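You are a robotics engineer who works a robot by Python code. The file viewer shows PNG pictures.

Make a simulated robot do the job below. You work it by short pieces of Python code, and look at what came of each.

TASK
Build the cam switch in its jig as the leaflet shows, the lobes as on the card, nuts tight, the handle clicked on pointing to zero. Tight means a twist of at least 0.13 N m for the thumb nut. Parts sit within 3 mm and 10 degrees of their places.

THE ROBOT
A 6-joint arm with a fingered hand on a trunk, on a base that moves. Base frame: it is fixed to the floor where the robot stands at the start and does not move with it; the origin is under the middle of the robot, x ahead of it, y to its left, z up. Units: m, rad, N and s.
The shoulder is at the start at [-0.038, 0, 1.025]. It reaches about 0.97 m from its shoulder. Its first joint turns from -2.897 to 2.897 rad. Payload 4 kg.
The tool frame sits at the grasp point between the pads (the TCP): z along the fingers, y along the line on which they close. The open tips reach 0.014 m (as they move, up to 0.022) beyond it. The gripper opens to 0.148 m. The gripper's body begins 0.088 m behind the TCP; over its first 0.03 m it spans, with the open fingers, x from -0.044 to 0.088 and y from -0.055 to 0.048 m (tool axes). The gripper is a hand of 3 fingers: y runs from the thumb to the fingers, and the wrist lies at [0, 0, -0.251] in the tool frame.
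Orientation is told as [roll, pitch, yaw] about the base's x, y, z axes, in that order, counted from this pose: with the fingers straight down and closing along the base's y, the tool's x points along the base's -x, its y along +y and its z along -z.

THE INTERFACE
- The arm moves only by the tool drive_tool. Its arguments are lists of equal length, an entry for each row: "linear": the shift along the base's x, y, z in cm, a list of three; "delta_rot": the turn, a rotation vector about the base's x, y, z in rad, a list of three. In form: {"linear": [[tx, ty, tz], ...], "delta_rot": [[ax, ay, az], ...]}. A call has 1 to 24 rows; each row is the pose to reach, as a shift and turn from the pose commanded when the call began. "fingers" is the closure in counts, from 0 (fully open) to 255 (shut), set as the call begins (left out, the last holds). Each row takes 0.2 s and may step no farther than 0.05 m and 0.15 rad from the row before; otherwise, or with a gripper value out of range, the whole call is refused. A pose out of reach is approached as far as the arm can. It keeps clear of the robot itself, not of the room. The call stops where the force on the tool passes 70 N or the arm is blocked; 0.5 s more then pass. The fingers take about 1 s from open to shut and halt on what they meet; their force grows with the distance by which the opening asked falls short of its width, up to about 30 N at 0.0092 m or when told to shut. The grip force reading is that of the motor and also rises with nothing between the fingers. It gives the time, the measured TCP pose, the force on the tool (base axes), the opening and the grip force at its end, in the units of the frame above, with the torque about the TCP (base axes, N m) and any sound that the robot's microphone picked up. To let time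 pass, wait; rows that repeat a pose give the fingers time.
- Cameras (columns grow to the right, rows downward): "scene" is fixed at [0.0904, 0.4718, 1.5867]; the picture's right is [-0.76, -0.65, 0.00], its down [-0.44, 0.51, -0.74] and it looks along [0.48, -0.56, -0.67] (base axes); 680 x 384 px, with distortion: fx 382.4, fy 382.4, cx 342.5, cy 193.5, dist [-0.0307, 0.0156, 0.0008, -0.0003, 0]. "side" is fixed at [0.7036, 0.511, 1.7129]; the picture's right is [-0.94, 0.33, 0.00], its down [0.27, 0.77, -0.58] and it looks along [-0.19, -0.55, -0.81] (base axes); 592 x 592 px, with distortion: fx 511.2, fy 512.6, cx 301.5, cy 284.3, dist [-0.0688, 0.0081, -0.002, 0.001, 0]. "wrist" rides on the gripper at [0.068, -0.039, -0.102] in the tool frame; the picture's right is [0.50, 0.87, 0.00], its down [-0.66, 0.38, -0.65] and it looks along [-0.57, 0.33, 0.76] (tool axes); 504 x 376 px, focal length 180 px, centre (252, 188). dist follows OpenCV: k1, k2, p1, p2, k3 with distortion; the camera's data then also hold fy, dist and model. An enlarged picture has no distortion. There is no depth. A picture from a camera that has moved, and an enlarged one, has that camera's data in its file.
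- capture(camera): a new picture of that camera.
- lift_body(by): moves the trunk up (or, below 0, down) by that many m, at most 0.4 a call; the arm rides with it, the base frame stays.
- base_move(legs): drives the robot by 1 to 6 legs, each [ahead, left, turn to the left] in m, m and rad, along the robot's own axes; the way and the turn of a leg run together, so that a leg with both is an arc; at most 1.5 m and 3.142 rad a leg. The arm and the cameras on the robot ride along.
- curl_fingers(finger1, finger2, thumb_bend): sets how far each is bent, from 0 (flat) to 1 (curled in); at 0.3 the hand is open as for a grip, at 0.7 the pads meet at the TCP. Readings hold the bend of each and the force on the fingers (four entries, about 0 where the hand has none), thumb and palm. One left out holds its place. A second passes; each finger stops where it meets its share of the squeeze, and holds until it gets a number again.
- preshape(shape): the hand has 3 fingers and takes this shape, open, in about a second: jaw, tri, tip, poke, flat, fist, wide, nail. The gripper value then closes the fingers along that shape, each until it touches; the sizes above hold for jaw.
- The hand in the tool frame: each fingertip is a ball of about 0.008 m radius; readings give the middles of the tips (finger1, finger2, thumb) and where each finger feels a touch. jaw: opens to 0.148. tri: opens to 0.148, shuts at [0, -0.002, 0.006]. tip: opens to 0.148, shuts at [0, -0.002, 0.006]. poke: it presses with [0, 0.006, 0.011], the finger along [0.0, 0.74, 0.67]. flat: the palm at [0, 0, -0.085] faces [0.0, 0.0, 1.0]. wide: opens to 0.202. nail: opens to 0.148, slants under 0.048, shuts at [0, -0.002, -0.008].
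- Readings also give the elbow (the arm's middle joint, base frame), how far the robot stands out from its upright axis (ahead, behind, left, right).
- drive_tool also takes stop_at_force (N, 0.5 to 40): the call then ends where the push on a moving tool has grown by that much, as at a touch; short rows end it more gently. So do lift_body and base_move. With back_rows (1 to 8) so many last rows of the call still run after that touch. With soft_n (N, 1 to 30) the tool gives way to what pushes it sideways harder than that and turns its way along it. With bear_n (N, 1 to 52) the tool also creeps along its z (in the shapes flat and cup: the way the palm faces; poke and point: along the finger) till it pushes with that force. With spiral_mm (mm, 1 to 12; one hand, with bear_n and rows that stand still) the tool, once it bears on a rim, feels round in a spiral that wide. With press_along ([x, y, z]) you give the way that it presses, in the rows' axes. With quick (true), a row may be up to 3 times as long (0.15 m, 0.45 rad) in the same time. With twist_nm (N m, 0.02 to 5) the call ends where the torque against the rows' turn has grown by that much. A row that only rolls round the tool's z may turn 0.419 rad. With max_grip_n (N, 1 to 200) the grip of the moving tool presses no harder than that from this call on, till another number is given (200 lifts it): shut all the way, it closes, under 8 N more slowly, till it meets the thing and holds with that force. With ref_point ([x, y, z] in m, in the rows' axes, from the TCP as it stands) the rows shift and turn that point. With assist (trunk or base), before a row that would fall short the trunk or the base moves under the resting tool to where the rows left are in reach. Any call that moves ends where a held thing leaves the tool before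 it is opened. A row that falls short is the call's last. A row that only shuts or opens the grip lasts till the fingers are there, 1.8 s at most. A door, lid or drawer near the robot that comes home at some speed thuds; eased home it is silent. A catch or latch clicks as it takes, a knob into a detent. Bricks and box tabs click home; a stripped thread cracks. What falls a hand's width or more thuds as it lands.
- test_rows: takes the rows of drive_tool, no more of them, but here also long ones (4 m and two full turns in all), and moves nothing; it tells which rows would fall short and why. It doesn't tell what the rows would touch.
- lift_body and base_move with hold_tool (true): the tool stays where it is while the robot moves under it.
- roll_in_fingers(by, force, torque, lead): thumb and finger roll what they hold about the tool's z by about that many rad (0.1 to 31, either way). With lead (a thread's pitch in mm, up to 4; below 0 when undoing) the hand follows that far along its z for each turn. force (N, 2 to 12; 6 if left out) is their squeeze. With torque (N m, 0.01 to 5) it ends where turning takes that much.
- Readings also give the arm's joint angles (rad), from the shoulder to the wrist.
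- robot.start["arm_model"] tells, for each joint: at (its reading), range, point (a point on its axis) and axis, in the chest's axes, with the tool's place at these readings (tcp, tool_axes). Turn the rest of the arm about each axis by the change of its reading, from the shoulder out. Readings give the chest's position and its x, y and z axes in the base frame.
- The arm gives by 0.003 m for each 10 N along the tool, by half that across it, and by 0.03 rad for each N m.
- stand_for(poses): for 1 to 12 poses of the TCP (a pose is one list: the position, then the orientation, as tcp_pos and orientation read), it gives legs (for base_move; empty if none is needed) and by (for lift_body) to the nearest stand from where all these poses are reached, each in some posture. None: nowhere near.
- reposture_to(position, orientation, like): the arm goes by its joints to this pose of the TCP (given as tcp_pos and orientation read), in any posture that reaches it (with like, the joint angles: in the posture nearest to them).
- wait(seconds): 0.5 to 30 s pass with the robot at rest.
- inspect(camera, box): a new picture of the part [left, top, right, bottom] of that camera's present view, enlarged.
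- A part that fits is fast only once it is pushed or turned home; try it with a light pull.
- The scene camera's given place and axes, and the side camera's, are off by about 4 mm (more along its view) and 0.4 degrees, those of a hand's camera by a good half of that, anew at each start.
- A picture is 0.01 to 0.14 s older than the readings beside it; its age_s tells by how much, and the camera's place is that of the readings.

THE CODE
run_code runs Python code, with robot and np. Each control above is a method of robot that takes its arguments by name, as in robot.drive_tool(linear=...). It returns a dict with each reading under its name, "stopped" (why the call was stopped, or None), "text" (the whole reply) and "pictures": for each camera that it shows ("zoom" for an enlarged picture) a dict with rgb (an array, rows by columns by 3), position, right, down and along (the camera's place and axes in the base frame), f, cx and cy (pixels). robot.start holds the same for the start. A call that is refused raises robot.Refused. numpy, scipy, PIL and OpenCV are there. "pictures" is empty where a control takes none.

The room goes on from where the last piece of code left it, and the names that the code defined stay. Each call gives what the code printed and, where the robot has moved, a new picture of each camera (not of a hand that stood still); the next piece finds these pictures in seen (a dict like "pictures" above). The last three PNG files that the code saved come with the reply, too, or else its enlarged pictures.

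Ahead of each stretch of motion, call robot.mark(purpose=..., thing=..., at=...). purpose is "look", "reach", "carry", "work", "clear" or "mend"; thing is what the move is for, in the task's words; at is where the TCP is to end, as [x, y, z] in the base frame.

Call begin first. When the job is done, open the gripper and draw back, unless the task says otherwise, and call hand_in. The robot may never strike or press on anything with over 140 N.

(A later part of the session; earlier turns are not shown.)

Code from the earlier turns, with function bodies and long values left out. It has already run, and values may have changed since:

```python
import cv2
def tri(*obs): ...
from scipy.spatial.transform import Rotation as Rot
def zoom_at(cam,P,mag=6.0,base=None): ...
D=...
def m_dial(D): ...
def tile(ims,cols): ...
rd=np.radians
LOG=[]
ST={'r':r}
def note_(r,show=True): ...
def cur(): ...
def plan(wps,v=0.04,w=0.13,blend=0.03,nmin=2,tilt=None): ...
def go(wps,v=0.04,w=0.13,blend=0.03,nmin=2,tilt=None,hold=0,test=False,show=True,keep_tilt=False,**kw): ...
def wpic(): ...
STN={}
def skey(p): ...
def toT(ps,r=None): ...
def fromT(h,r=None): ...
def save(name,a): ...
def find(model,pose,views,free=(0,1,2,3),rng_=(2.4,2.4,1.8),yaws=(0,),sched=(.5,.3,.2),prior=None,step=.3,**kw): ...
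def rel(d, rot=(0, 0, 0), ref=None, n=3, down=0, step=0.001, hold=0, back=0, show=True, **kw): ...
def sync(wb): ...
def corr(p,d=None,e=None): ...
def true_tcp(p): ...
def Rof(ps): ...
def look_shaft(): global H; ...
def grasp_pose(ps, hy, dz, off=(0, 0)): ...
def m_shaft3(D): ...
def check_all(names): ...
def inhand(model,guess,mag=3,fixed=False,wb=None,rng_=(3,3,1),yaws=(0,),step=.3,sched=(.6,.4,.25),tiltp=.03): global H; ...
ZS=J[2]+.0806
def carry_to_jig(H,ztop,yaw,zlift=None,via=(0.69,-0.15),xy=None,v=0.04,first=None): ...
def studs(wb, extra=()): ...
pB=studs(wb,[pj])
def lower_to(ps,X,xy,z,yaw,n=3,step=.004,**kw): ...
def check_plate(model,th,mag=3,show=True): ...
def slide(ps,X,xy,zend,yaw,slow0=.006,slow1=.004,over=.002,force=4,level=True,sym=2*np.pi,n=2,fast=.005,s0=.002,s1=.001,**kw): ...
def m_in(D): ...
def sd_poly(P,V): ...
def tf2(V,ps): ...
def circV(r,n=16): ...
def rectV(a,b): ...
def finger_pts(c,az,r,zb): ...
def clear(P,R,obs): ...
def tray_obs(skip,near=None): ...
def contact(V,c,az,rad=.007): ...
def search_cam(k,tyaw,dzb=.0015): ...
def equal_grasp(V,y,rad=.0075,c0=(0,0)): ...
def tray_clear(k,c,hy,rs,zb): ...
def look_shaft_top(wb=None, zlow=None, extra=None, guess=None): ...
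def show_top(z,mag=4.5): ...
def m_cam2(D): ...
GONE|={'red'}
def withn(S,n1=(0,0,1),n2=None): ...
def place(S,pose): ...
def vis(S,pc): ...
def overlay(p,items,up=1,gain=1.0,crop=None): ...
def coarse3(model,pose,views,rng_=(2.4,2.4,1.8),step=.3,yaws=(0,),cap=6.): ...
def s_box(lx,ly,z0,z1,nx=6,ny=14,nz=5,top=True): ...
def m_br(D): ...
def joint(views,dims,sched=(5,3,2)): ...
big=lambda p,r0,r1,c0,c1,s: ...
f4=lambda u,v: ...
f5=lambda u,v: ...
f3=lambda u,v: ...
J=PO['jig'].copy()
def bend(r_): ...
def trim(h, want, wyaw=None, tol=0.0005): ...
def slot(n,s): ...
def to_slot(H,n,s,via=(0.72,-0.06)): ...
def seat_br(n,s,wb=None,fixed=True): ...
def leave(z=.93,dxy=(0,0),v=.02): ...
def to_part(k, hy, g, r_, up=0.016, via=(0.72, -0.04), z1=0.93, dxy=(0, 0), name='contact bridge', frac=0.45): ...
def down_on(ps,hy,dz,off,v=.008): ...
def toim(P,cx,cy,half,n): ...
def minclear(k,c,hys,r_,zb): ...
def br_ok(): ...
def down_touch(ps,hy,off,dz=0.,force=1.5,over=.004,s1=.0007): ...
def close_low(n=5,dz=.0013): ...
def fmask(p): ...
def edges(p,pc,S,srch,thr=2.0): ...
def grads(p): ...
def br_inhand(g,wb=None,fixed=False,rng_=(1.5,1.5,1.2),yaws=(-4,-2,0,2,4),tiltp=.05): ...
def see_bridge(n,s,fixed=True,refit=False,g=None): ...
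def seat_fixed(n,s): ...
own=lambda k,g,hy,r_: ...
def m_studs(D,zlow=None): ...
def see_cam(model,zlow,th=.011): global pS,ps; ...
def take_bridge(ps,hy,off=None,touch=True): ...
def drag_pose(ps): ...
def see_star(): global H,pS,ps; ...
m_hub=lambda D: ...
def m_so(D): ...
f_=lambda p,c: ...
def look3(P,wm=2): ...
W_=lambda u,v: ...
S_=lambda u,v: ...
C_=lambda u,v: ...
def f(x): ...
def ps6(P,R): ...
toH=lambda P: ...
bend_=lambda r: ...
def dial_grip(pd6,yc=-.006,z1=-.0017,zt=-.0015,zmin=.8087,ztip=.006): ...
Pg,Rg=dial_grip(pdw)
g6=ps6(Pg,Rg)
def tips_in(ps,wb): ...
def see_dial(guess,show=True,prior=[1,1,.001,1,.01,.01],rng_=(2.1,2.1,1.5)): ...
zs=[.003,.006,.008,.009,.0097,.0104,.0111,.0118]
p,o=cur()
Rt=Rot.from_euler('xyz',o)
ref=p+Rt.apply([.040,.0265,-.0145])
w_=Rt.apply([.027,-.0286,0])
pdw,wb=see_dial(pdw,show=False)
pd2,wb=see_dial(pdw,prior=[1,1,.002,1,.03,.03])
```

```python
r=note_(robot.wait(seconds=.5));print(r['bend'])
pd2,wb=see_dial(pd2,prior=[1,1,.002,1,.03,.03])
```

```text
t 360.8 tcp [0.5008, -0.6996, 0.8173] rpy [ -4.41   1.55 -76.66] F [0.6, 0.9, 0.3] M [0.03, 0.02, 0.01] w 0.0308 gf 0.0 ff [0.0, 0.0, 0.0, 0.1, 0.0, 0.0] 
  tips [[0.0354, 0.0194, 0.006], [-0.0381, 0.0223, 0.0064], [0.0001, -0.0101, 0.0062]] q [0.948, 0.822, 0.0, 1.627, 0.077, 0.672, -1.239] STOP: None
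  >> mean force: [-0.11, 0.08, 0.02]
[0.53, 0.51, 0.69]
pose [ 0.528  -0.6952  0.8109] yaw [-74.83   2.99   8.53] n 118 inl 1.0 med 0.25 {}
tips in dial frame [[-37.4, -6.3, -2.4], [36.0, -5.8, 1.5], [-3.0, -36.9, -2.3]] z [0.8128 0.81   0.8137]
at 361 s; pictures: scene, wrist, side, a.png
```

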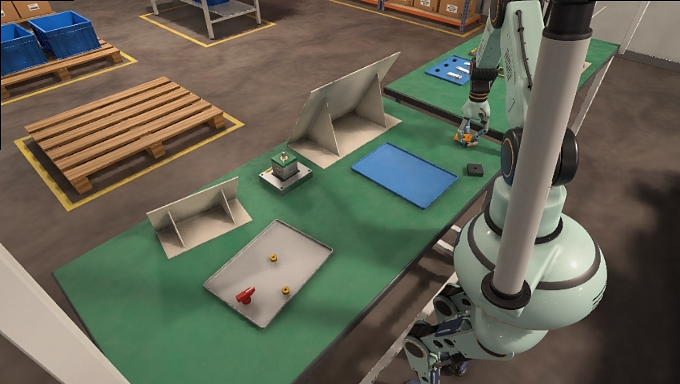

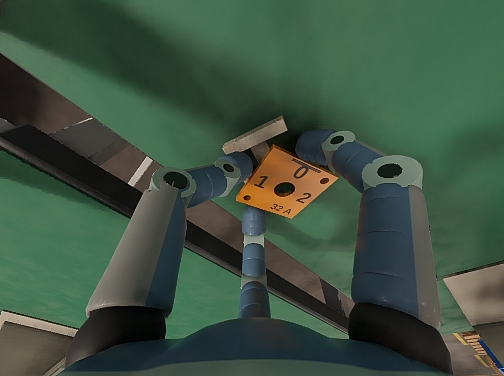

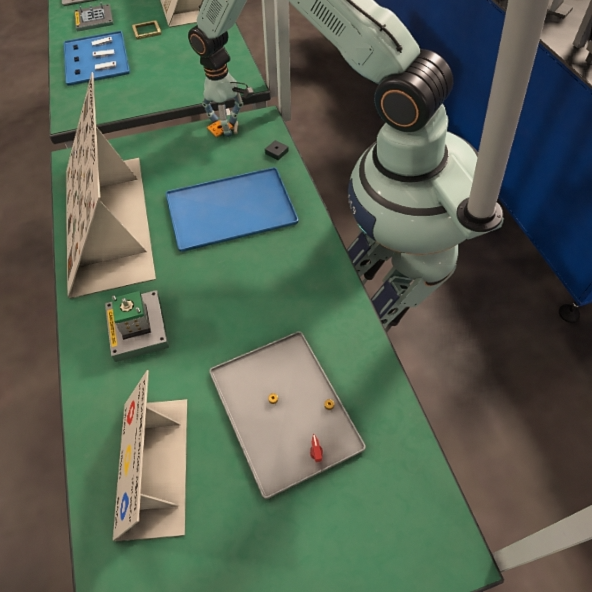

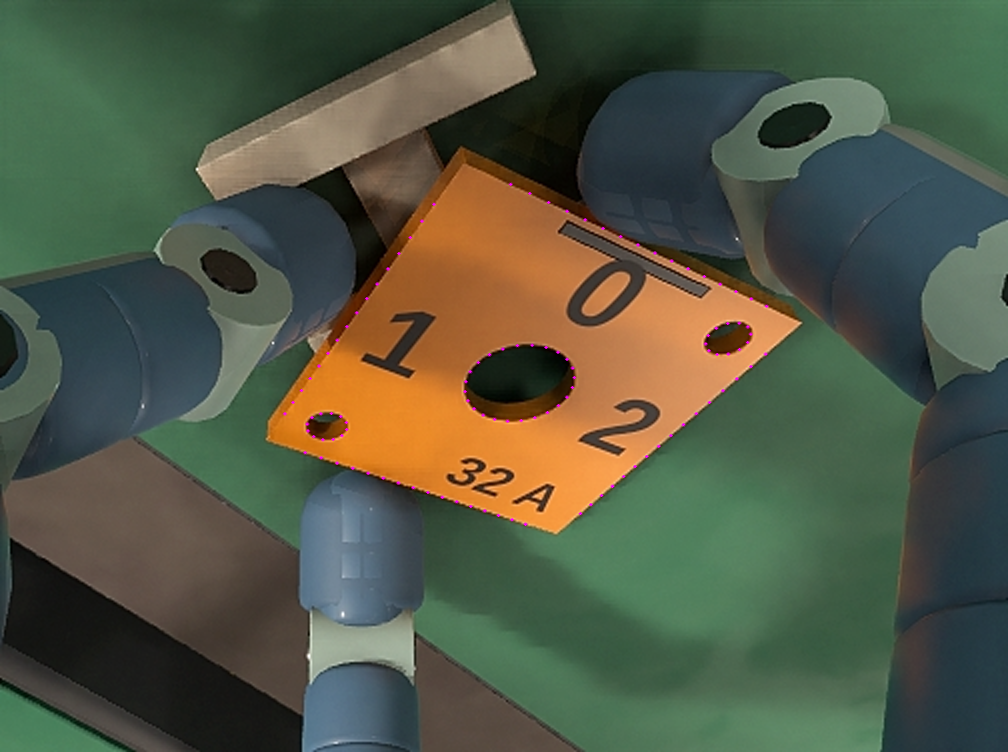

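```python
r=note_(robot.curl_fingers(finger1=.535,finger2=.533,thumb_bend=.698));print(r['bend'])
pd2,wb=see_dial(pd2,prior=[1,1,.002,1,.03,.03])
```

```text
t 362.1 tcp [0.5007, -0.6996, 0.8174] rpy [ -4.41   1.55 -76.66] F [0.7, -0.1, 0.3] M [0.01, 0.0, 0.02] w 0.0303 gf 2.1 ff [1.6, 1.8, 0.0, 0.0, 0.0, 0.1] 
  tips [[0.0349, 0.0182, 0.0057], [-0.0347, 0.0203, 0.0065], [0.0001, -0.0101, 0.0062]] q [0.948, 0.822, 0.0, 1.627, 0.077, 0.672, -1.239] STOP: None
  >> mean force: [-0.16, 0.03, 0.2] | touch: [[0.0278, 0.0194, 0.0058], [-0.0294, 0.0201, 0.0088], -]
[0.53, 0.53, 0.69]
pose [ 0.5264 -0.6946  0.8111] yaw [-76.04   3.66   8.64] n 115 inl 0.98 med 0.27 {}
tips in dial frame [[-35.8, -7.1, -2.4], [33.7, -5.8, 1.6], [-1.3, -35.7, -2.2]] z [0.8131 0.8101 0.8137]
at 362 s; pictures: scene, wrist, side, a.png
```

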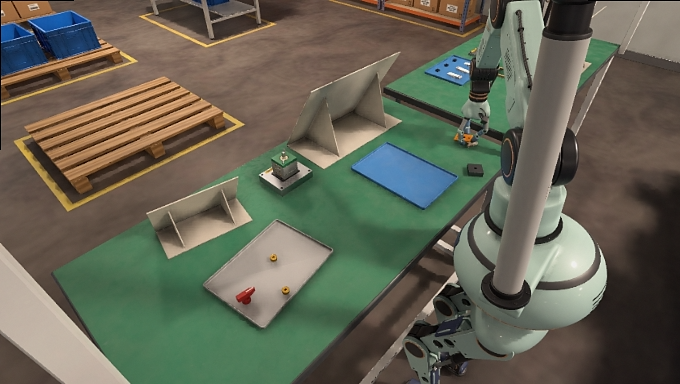

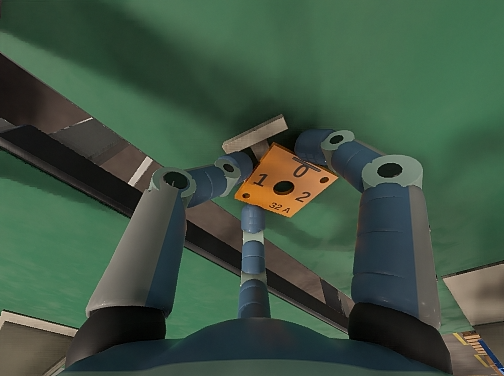

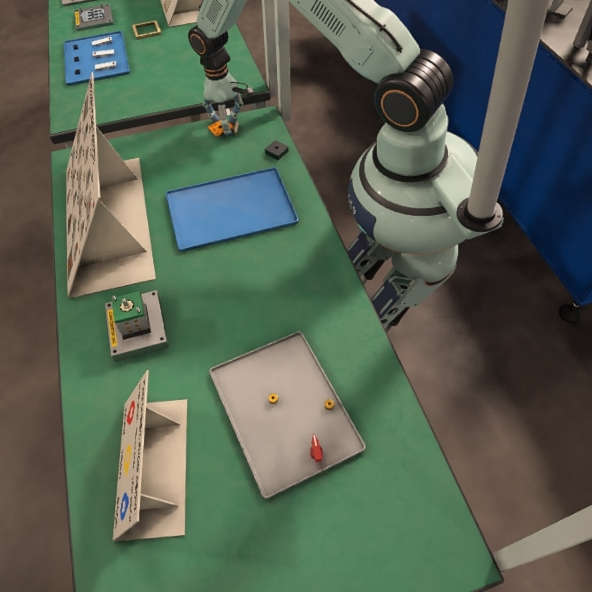

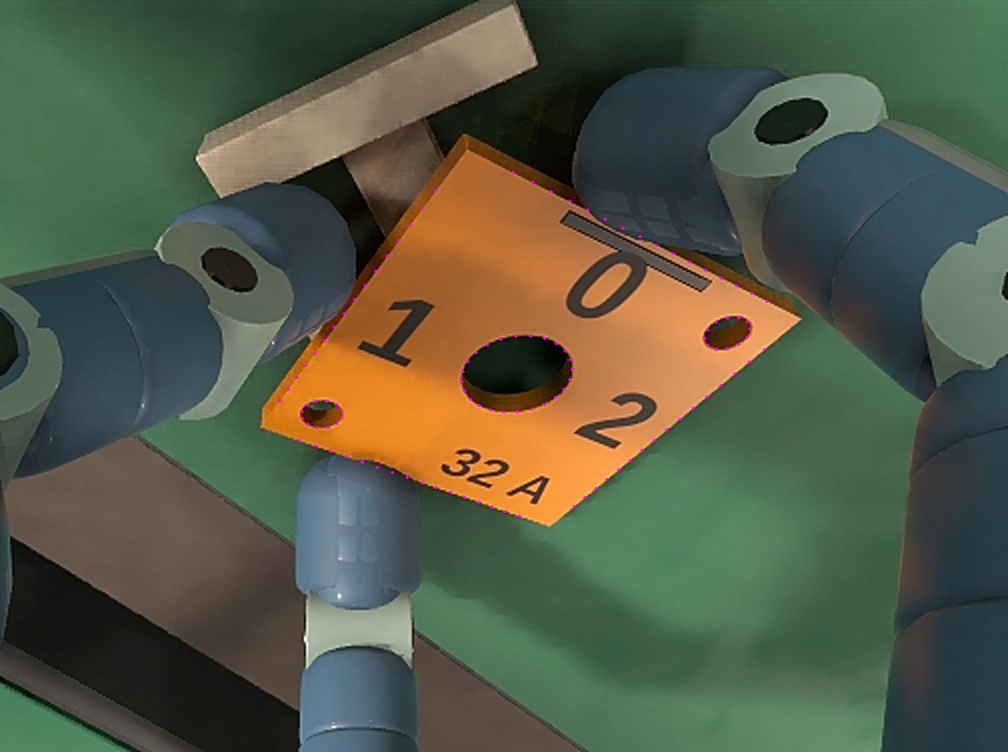

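```python
r=note_(robot.curl_fingers(thumb_bend=.707));print(r['bend'])
pd2,wb=see_dial(pd2,prior=[1,1,.002,1,.03,.03])
def path_part(ps,rows,rot,**kw):
    # rows: (shift xyz of the part's top centre, share of the levelling, share of the turn); rot=(level rotvec, dyaw)
    p,_=cur();a=p-ps[:3];L=[];Rr=[]
    for d,ul,uy in rows:
        R=Rot.from_euler('z',rot[1]*uy)*Rot.from_rotvec(np.array(rot[0])*ul);L.append((np.array(d)+R.apply(a)-a)*100);Rr.append(R.as_rotvec())
    ST['yaw']+=rot[1]
    return note_(robot.drive_tool(linear=np.array(L).tolist(),delta_rot=np.array(Rr).tolist(),**kw))
print(r['finger forces'])
```

```text
t 363.0 tcp [0.5007, -0.6996, 0.8173] rpy [ -4.41   1.55 -76.66] F [-0.1, -0.7, -1.3] M [0.0, 0.05, 0.02] w 0.0305 gf 1.6 ff [1.3, 1.2, 0.1, 0.0, 0.2, 0.0] 
  tips [[0.0344, 0.0213, 0.0061], [-0.0347, 0.0203, 0.0065], [-0.0002, -0.0083, 0.0064]] q [0.948, 0.822, 0.0, 1.627, 0.077, 0.672, -1.239] STOP: None
  >> mean force: [0.0, 0.06, 0.15] | touch: [[0.0284, 0.0211, 0.0066], [-0.0282, 0.0202, 0.0072], -]
[0.52, 0.53, 0.7]
pose [ 0.5273 -0.6943  0.8109] yaw [-77.72   3.2    8.46] n 115 inl 0.98 med 0.24 {}
tips in dial frame [[-35.1, -5.8, -2.4], [33.9, -5.6, 1.3], [0.0, -34.8, -2.3]] z [0.8124 0.81   0.8133]
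[1.3, 1.2, 0.1, 0.0, 0.2, 0.0]
at 363 s; pictures: scene, wrist, side, a.png
```

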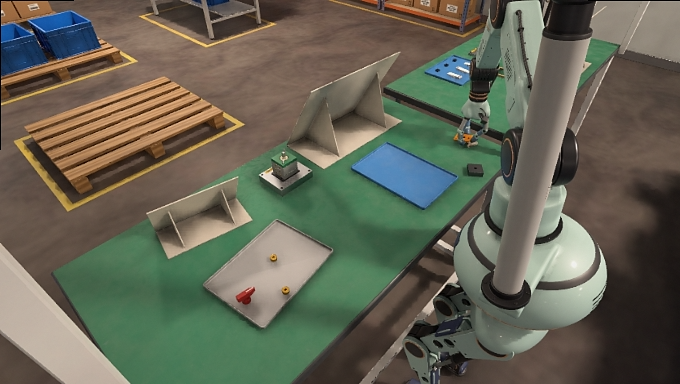

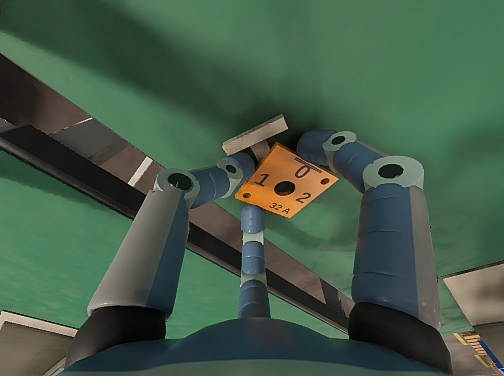

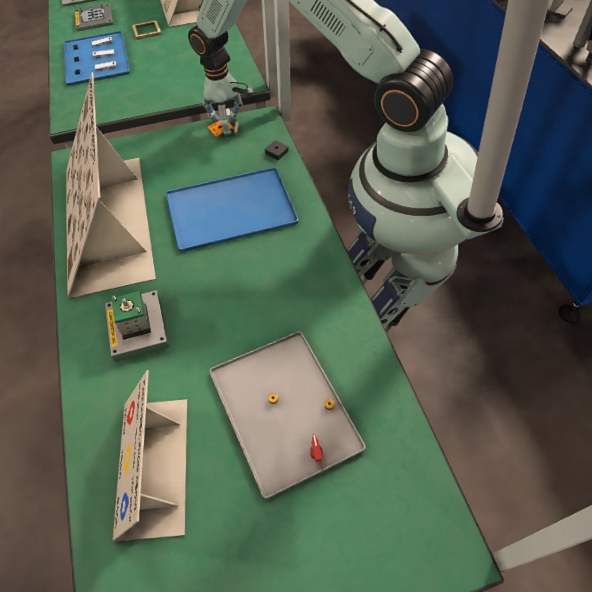

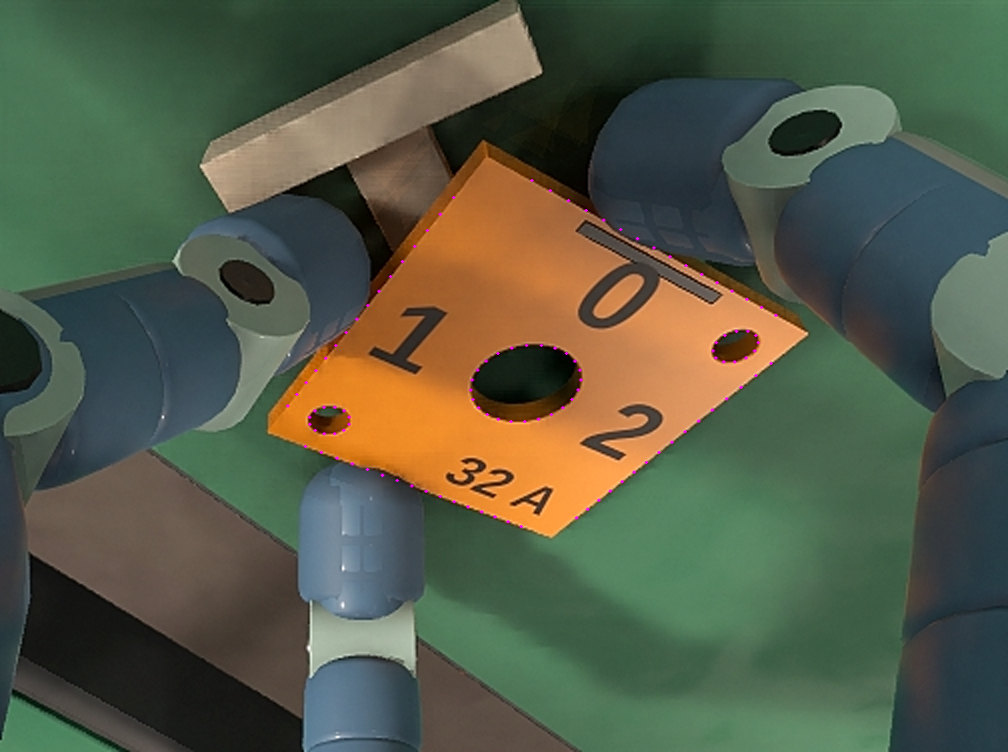

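```python
lev=(Rot.from_euler('z',pd2[3])*Rof(pd2).inv()).as_rotvec();dy=rd(-104)-pd2[3];print(np.degrees(lev),np.degrees(dy))
S=np.array([-.0288,.0054,0]);Z=np.array([0,0,1.])
rows=[(Z*.003,.25,0),(Z*.007,.65,0),(S*.03+Z*.011,1,.05),(S*.25+Z*.0125,1,.25),(S*.55+Z*.0125,1,.5),(S*.82+Z*.0125,1,.75),(S*.97+Z*.011,1,.95),(S+Z*.007,1,1),(S+Z*.004,1,1),(S+Z*.0028,1,1)]
Hd=toT(pd2,true_tcp(wb))
r=path_part(pd2,rows,(lev,dy))
wb=wpic();pd3,wb=see_dial(fromT(Hd,true_tcp(wb)),prior=[1,1,.002,1,.05,.05],rng_=(3,3,3),show=False)
vs=look3(pd3[:3]);save('a.png',overlay(vs[0],[place(m_dial(D),pd3)],2,1.2))
```

```text
[-3.19656964e+00 -8.45991415e+00  6.36771756e-15] -26.28266531589097
t 365.2 tcp [0.4717, -0.6813, 0.8185] rpy [   3.04   -3.27 -102.73] F [-0.8, 0.4, 0.6] M [-0.01, 0.04, 0.0] w 0.0306 gf 0.6 ff [1.2, 1.3, 0.0, 0.0, 0.1, 0.1] 
  tips [[0.0344, 0.0213, 0.0061], [-0.034, 0.0198, 0.0066], [-0.0002, -0.0083, 0.0064]] q [1.0, 0.724, 0.0, 1.88, 0.278, 0.4, -1.019] STOP: None
  >> touch: [[0.0284, 0.0204, 0.0054], [-0.0281, 0.0196, 0.0069], -] | joints allow a turn about the tool's z of: [4.014, -1.92]
pose [ 0.4972 -0.6893  0.8141] yaw [-103.8     0.22    0.18] n 114 inl 0.97 med 0.25 {}
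tips in dial frame [[-35.0, -5.9, -2.4], [33.3, -6.2, 1.1], [0.1, -34.9, -2.3]] z [0.8118 0.8152 0.8119]
at 365 s; pictures: scene, wrist, side, b.png, a.png
```

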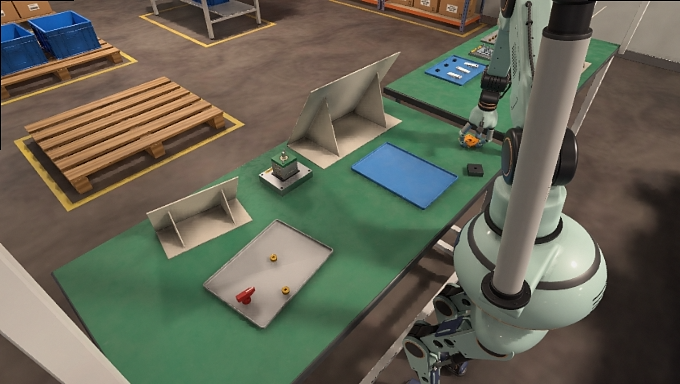

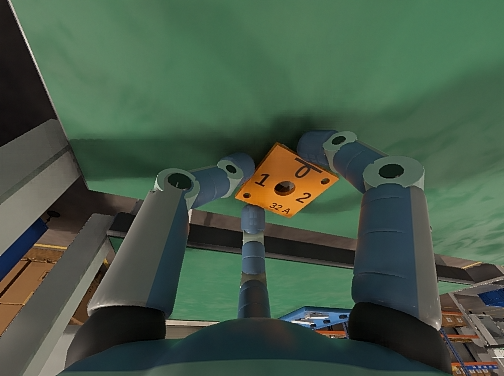

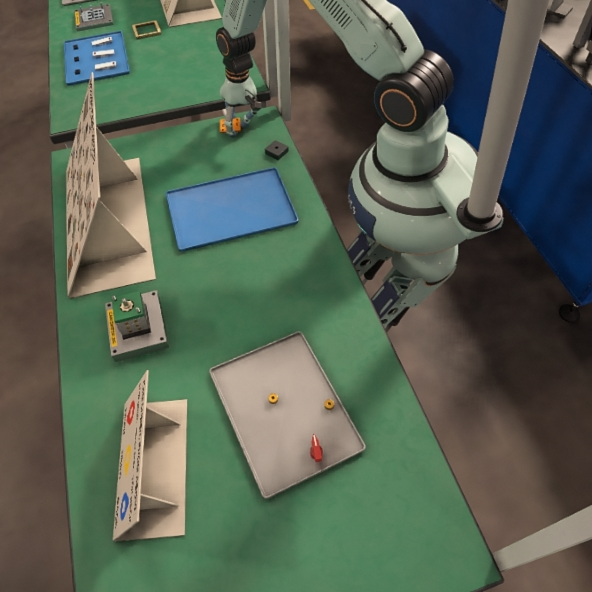

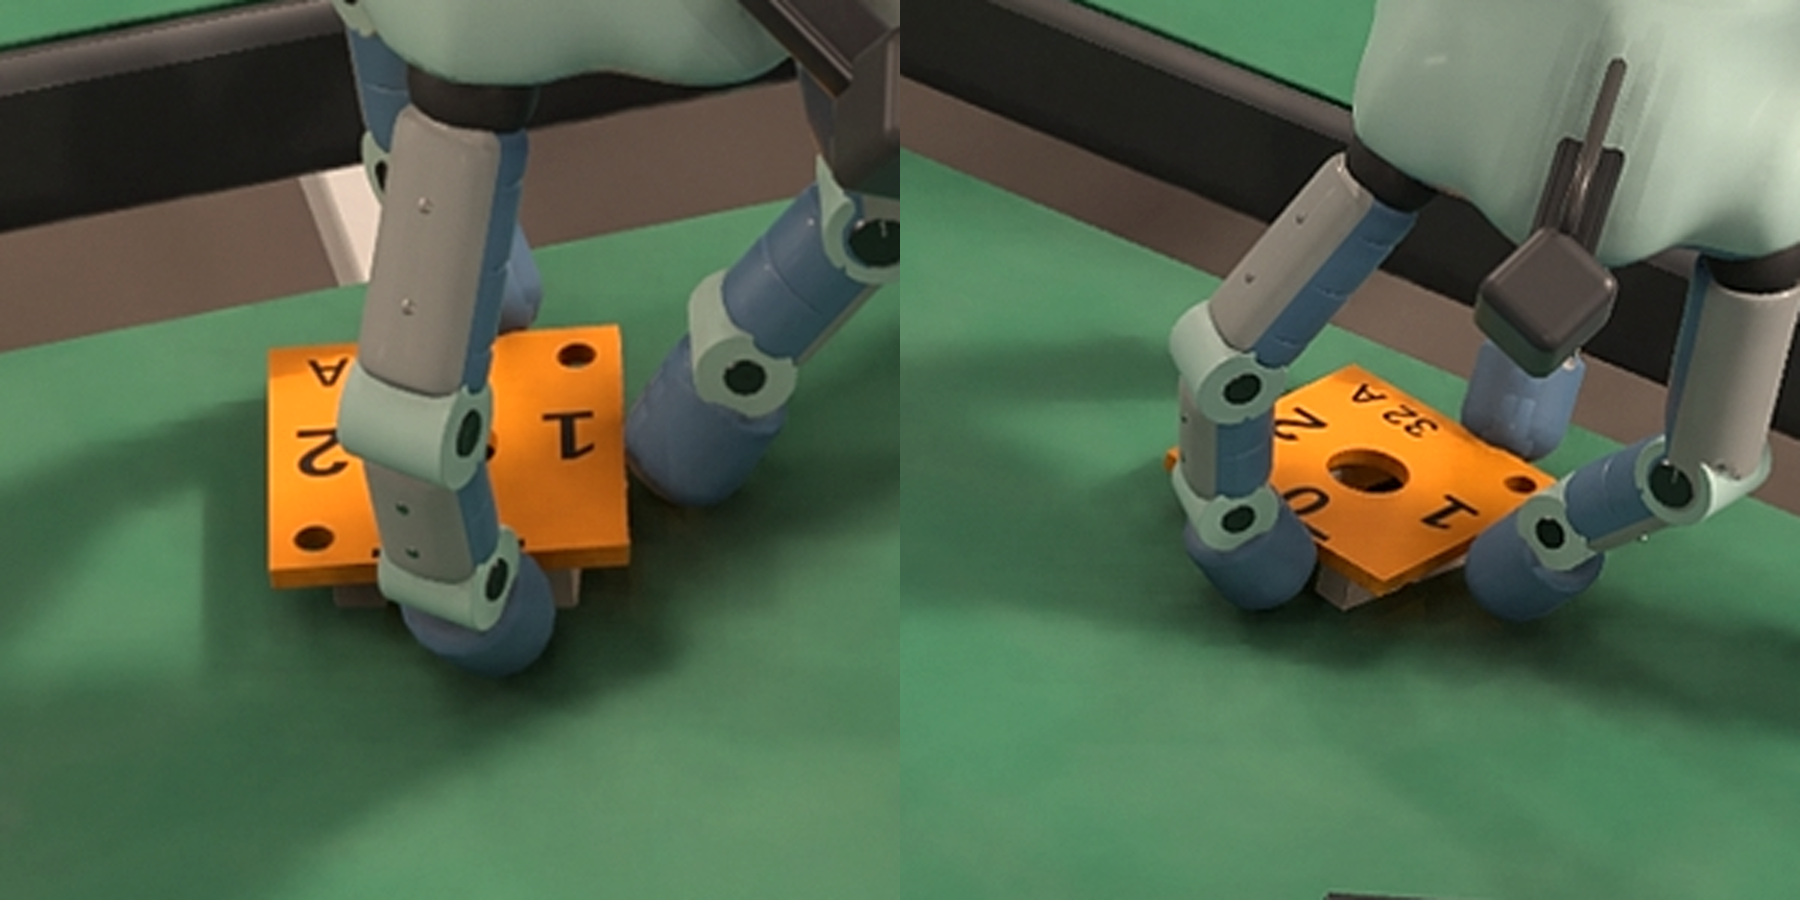

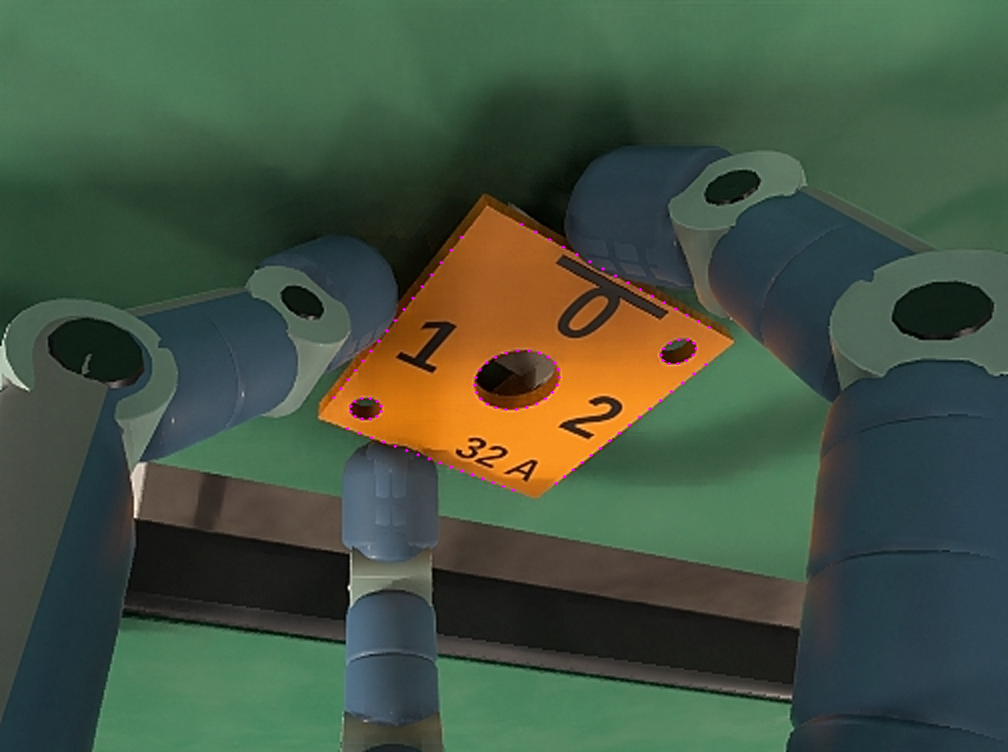

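```python
h0=toT(pd3,true_tcp(wb))
r=note_(robot.wait(seconds=3))
pd4,wb=see_dial(pd3,prior=[1,1,.002,1,.05,.05],rng_=(1.5,1.5,1.5),show=False);h1=toT(pd4,true_tcp(wb))
for h_ in (Hd,h0,h1): print((h_[0]*1e3).round(2),np.degrees(h_[1].as_euler('xyz')).round(2))
```

```text
t 368.2 tcp [0.4715, -0.6812, 0.8184] rpy [   3.04   -3.27 -102.62] F [-0.3, 0.3, 0.3] M [0.02, -0.02, 0.0] w 0.0306 gf 1.4 ff [1.2, 1.3, 0.0, 0.0, 0.2, 0.0] 
  tips [[0.0344, 0.0213, 0.0061], [-0.034, 0.0198, 0.0066], [-0.0002, -0.0083, 0.0064]] q [1.0, 0.724, 0.0, 1.88, 0.278, 0.4, -1.019] STOP: None
  >> mean force: [-0.1, 0.08, -0.16] | touch: [[0.0276, 0.0208, 0.0063], [-0.0289, 0.0197, 0.0074], -]
pose [ 0.497  -0.6891  0.8141] yaw [-103.81    0.29    0.21] n 115 inl 0.97 med 0.25 {}
tips in dial frame [[-35.0, -5.9, -2.5], [33.3, -6.2, 1.1], [0.1, -34.8, -2.4]] z [0.8117 0.815  0.8118]
[ 0.89 26.53 -6.11] [-3.27  3.31 -1.19]
[ 0.82 26.62 -6.09] [-3.32  3.37 -1.15]
[ 0.8  26.6  -6.05] [-3.37  3.42 -1.18]
at 368 s; pictures: scene, wrist, side, 1140_zoom.png
```

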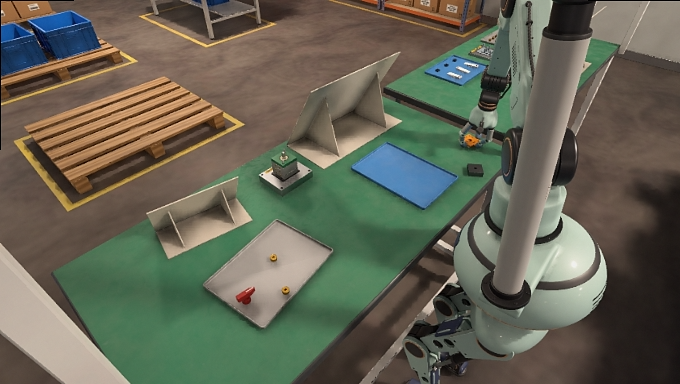

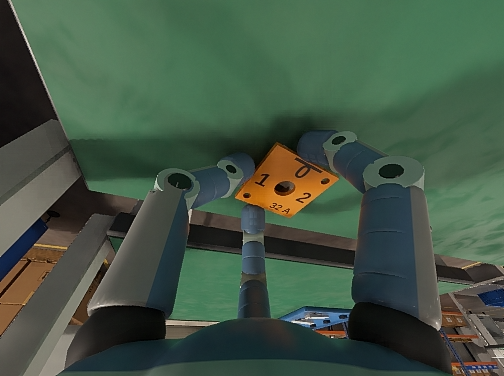

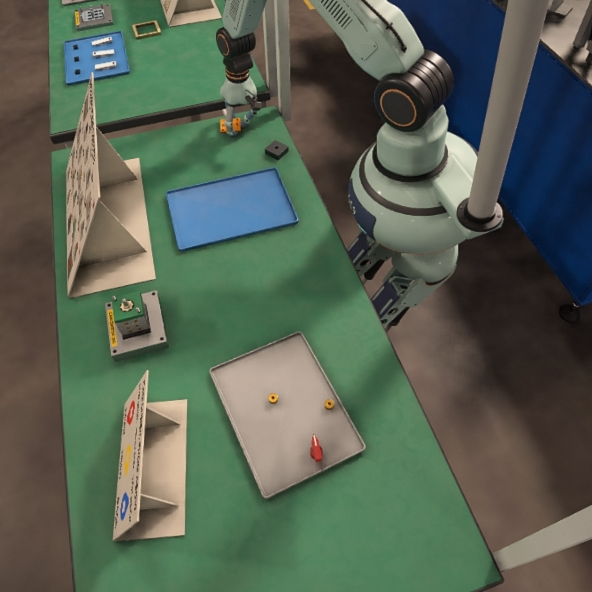

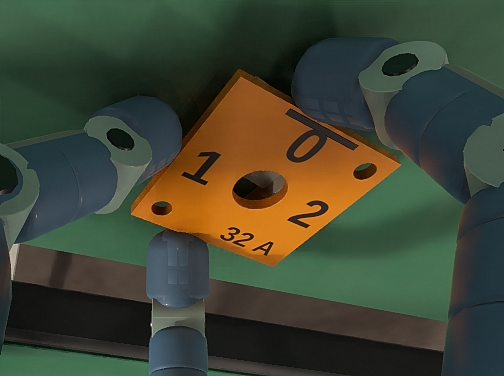

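```python
def go_part(ps,wps,v=.035,w=.11,blend=.03,test=False,**kw):
    # path for the held part's top centre (kept level); the hand follows rigidly
    p,o=cur();Rt=Rot.from_euler('xyz',o);Rp=Rof(ps);a=Rp.inv().apply(p-ps[:3]);Rrel=Rp.inv()*Rt
    r0,y0=ST['r'],ST['yaw'];fake=dict(r0);fake['tcp_pos']=ps[:3];e=Rp.as_euler('xyz');fake['orientation']=e;ST['r']=fake;ST['yaw']=ps[3]
    try: _,_,Q,Rs=plan(wps,v,w,blend)
    finally: ST['r']=r0;ST['yaw']=y0
    Pt=np.array([q[:3]+R.apply(a) for q,R in zip(Q,Rs)]);Rts=[R*Rrel for R in Rs];i=0;pb,Rb=p,Rt
    while i<len(Q):
        j=min(i+24,len(Q));lin=((Pt[i:j]-pb)*100).tolist();rot=[(R*Rb.inv()).as_rotvec().tolist() for R in Rts[i:j]]
        if test: print(len(Q),robot.test_rows(linear=lin,delta_rot=rot)['text']);return
        r=robot.drive_tool(linear=lin,delta_rot=rot,**kw);ST['yaw']=y0+Q[j-1,3]-ps[3];note_(r,j==len(Q) or bool(r['stopped']))
        if r['stopped']: return r
        pb,Rb=Pt[j-1],Rts[j-1];i=j
    return r
H=h1;GONE.add('dial');yw=pB[3];yw=(yw+np.pi/2)%np.pi-np.pi/2;print(np.degrees(yw))
q=pd4;W=[[q[0],q[1],q[2]+.06,q[3]],[0.66,-0.16,.93,q[3]+(yw-q[3])*.8],[J[0],J[1],.93,yw],[J[0],J[1],ZS+.004+.006,yw]]
go_part(q,W,blend=[.03,.1,.008],test=True)
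robot.mark(purpose='carry',thing='dial plate',at=[float(J[0]),float(J[1]-.026),0.895])
r=go_part(q,W,blend=[.03,.1,.008])
ps=check_plate(m_dial,.004,mag=2.4)
```

```text
-1.5665174656917509
25 every row is in reach
fingertips at the last pose, as now bent (base frame): [[0.81, -0.124, 0.92], [0.879, -0.126, 0.925], [0.845, -0.153, 0.921]]
t 372.1 tcp [0.6151, -0.2713, 0.9242] rpy [  2.81  -3.72 -35.52] F [0.8, 0.9, 0.2] M [0.0, 0.02, 0.0] w 0.0292 gf 0.1 ff [0.1, 0.0, 0.1, 0.0, 0.0, 0.0] 
  tips [[0.034, 0.0197, 0.0061], [-0.034, 0.0198, 0.0066], [-0.0002, -0.0083, 0.0064]] q [0.044, 0.279, 0.0, 2.199, 0.026, 0.447, -1.016] STOP: stopped in row 18: the held thing left the tool; the commanded pose is now the measured one
  >> joints allow a turn about the tool's z of: [4.014, -1.92] | stopped in row 18: the held thing left the tool; the commanded pose is now the measured one
lock [-0.01  0.79 -0.53  0.12  0.05  0.09] n 8 / 144
pose [ 0.6314 -0.2485  0.9174] yaw [-37.69  -1.38  -0.07] n 84 inl 0.67 med 1.29 {}
in hand mm [-0.42 26.6  -6.91] [-4.01  2.74 -2.21]
bottom-studs mm [-214.95 -129.38   15.68] yaw -36.12 top-jig 91.68
at 372 s; pictures: scene, wrist, side, a.png
```

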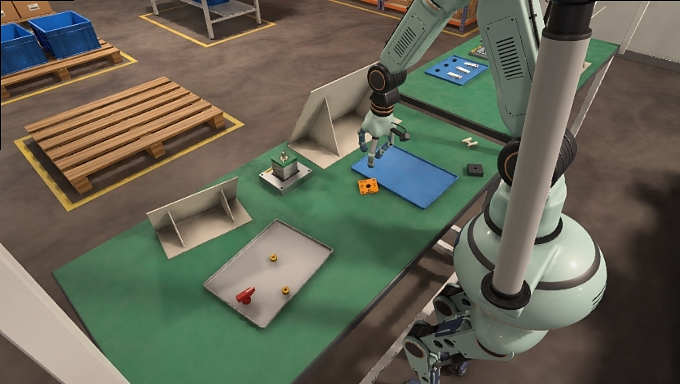

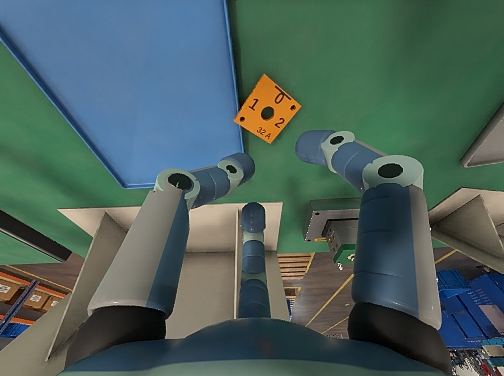

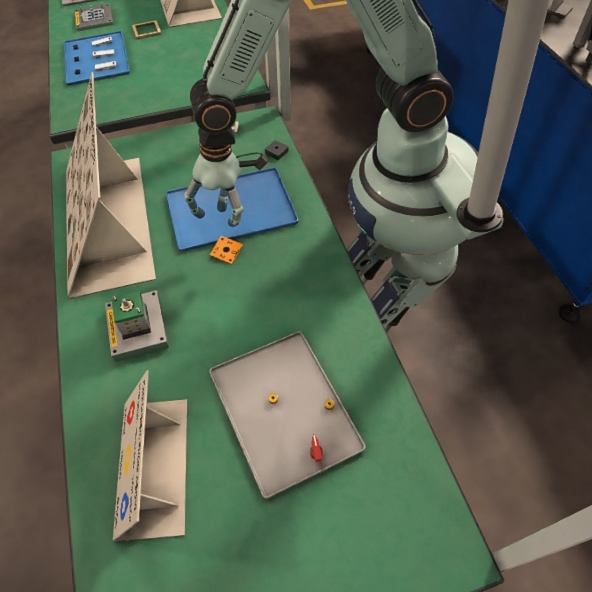

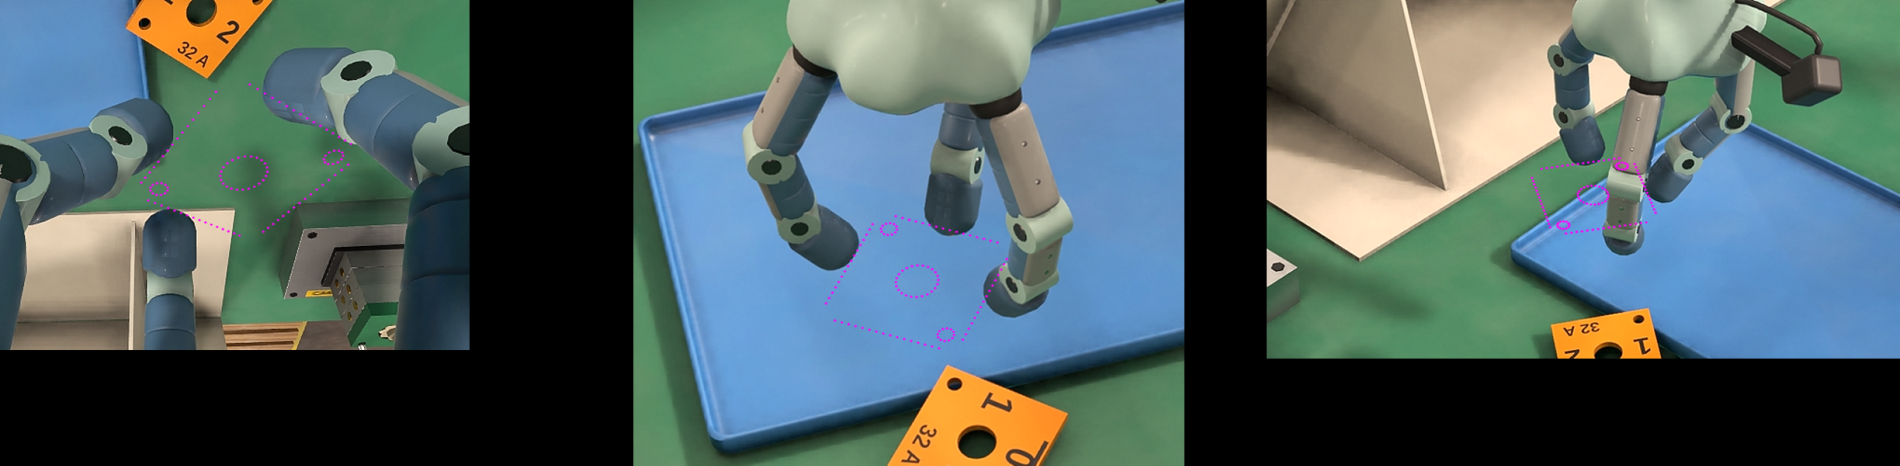

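```python
wb=wpic();STN.pop(skey(wb),None)
X,e=tri((corr(seen['side']),226,250),(corr(seen['scene']),368,186));print(X,e)
vs=[zoom_at('wrist',X,3,wb),zoom_at('side',X),zoom_at('scene',X)]
f_=lambda p,c:np.clip(cv2.resize(p['rgb'][c[0]:c[1],c[2]:c[3]],None,fx=c[4],fy=c[4],interpolation=cv2.INTER_CUBIC)*1.2,0,255)
save('a.png',f_(vs[0],(0,376,0,504,2.5)))
save('b.png',tile([f_(vs[1],(150,450,150,450,3.)),f_(vs[2],(50,350,190,490,3.))],2))
print(LOG[-1])
```

```text
[ 0.62074099 -0.2543044   0.80940613] [0.0001830466525329073, 0.00018304665253260536]
{'stopped': 'stopped in row 18: the held thing left the tool; the commanded pose is now the measured one', 'clock': 372.1, 'tcp_pos': [0.6151, -0.2713, 0.9242], 'orientation': [0.049, -0.065, -0.62], 'contact_force': [0.8, 0.9, 0.2], 'moment': [0.0, 0.02, 0.0], 'grip_width': 0.0292, 'grip_force': 0.1, 'shape': 'fingers', 'bend': [0.53, 0.53, 0.7], 'finger forces': [0.1, 0.0, 0.1, 0.0, 0.0, 0.0], 'fingertips': [[0.034, 0.0197, 0.0061], [-0.034, 0.0198, 0.0066], [-0.0002, -0.0083, 0.0064]], 'joint angles': [0.044, 0.279, 0.0, 2.199, 0.026, 0.447, -1.016], 'elbow': [0.387, -0.261, 1.4523], "joints allow a turn about the tool's z of": [4.014, -1.92], 'trunk travel left (down, up)': [-0.274, 0.042], 'robot x, y, heading': [0.2257, -0.2567, 0.003], 'stands out': [0.459, 0.278, 0.36, 0.26], 'chest position': [0.1726, -0.2586, 1.1289], 'chest axes': [[0.9912, 0.0035, -0.1327], [-0.0035, 1.0, 0.0003], [0.1327, 0.0002, 0.9912]], 'stopped in row 18': 'the held thing left the tool; the commanded pose is now the measured one'}
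at 372 s; pictures: a.png, b.png
```

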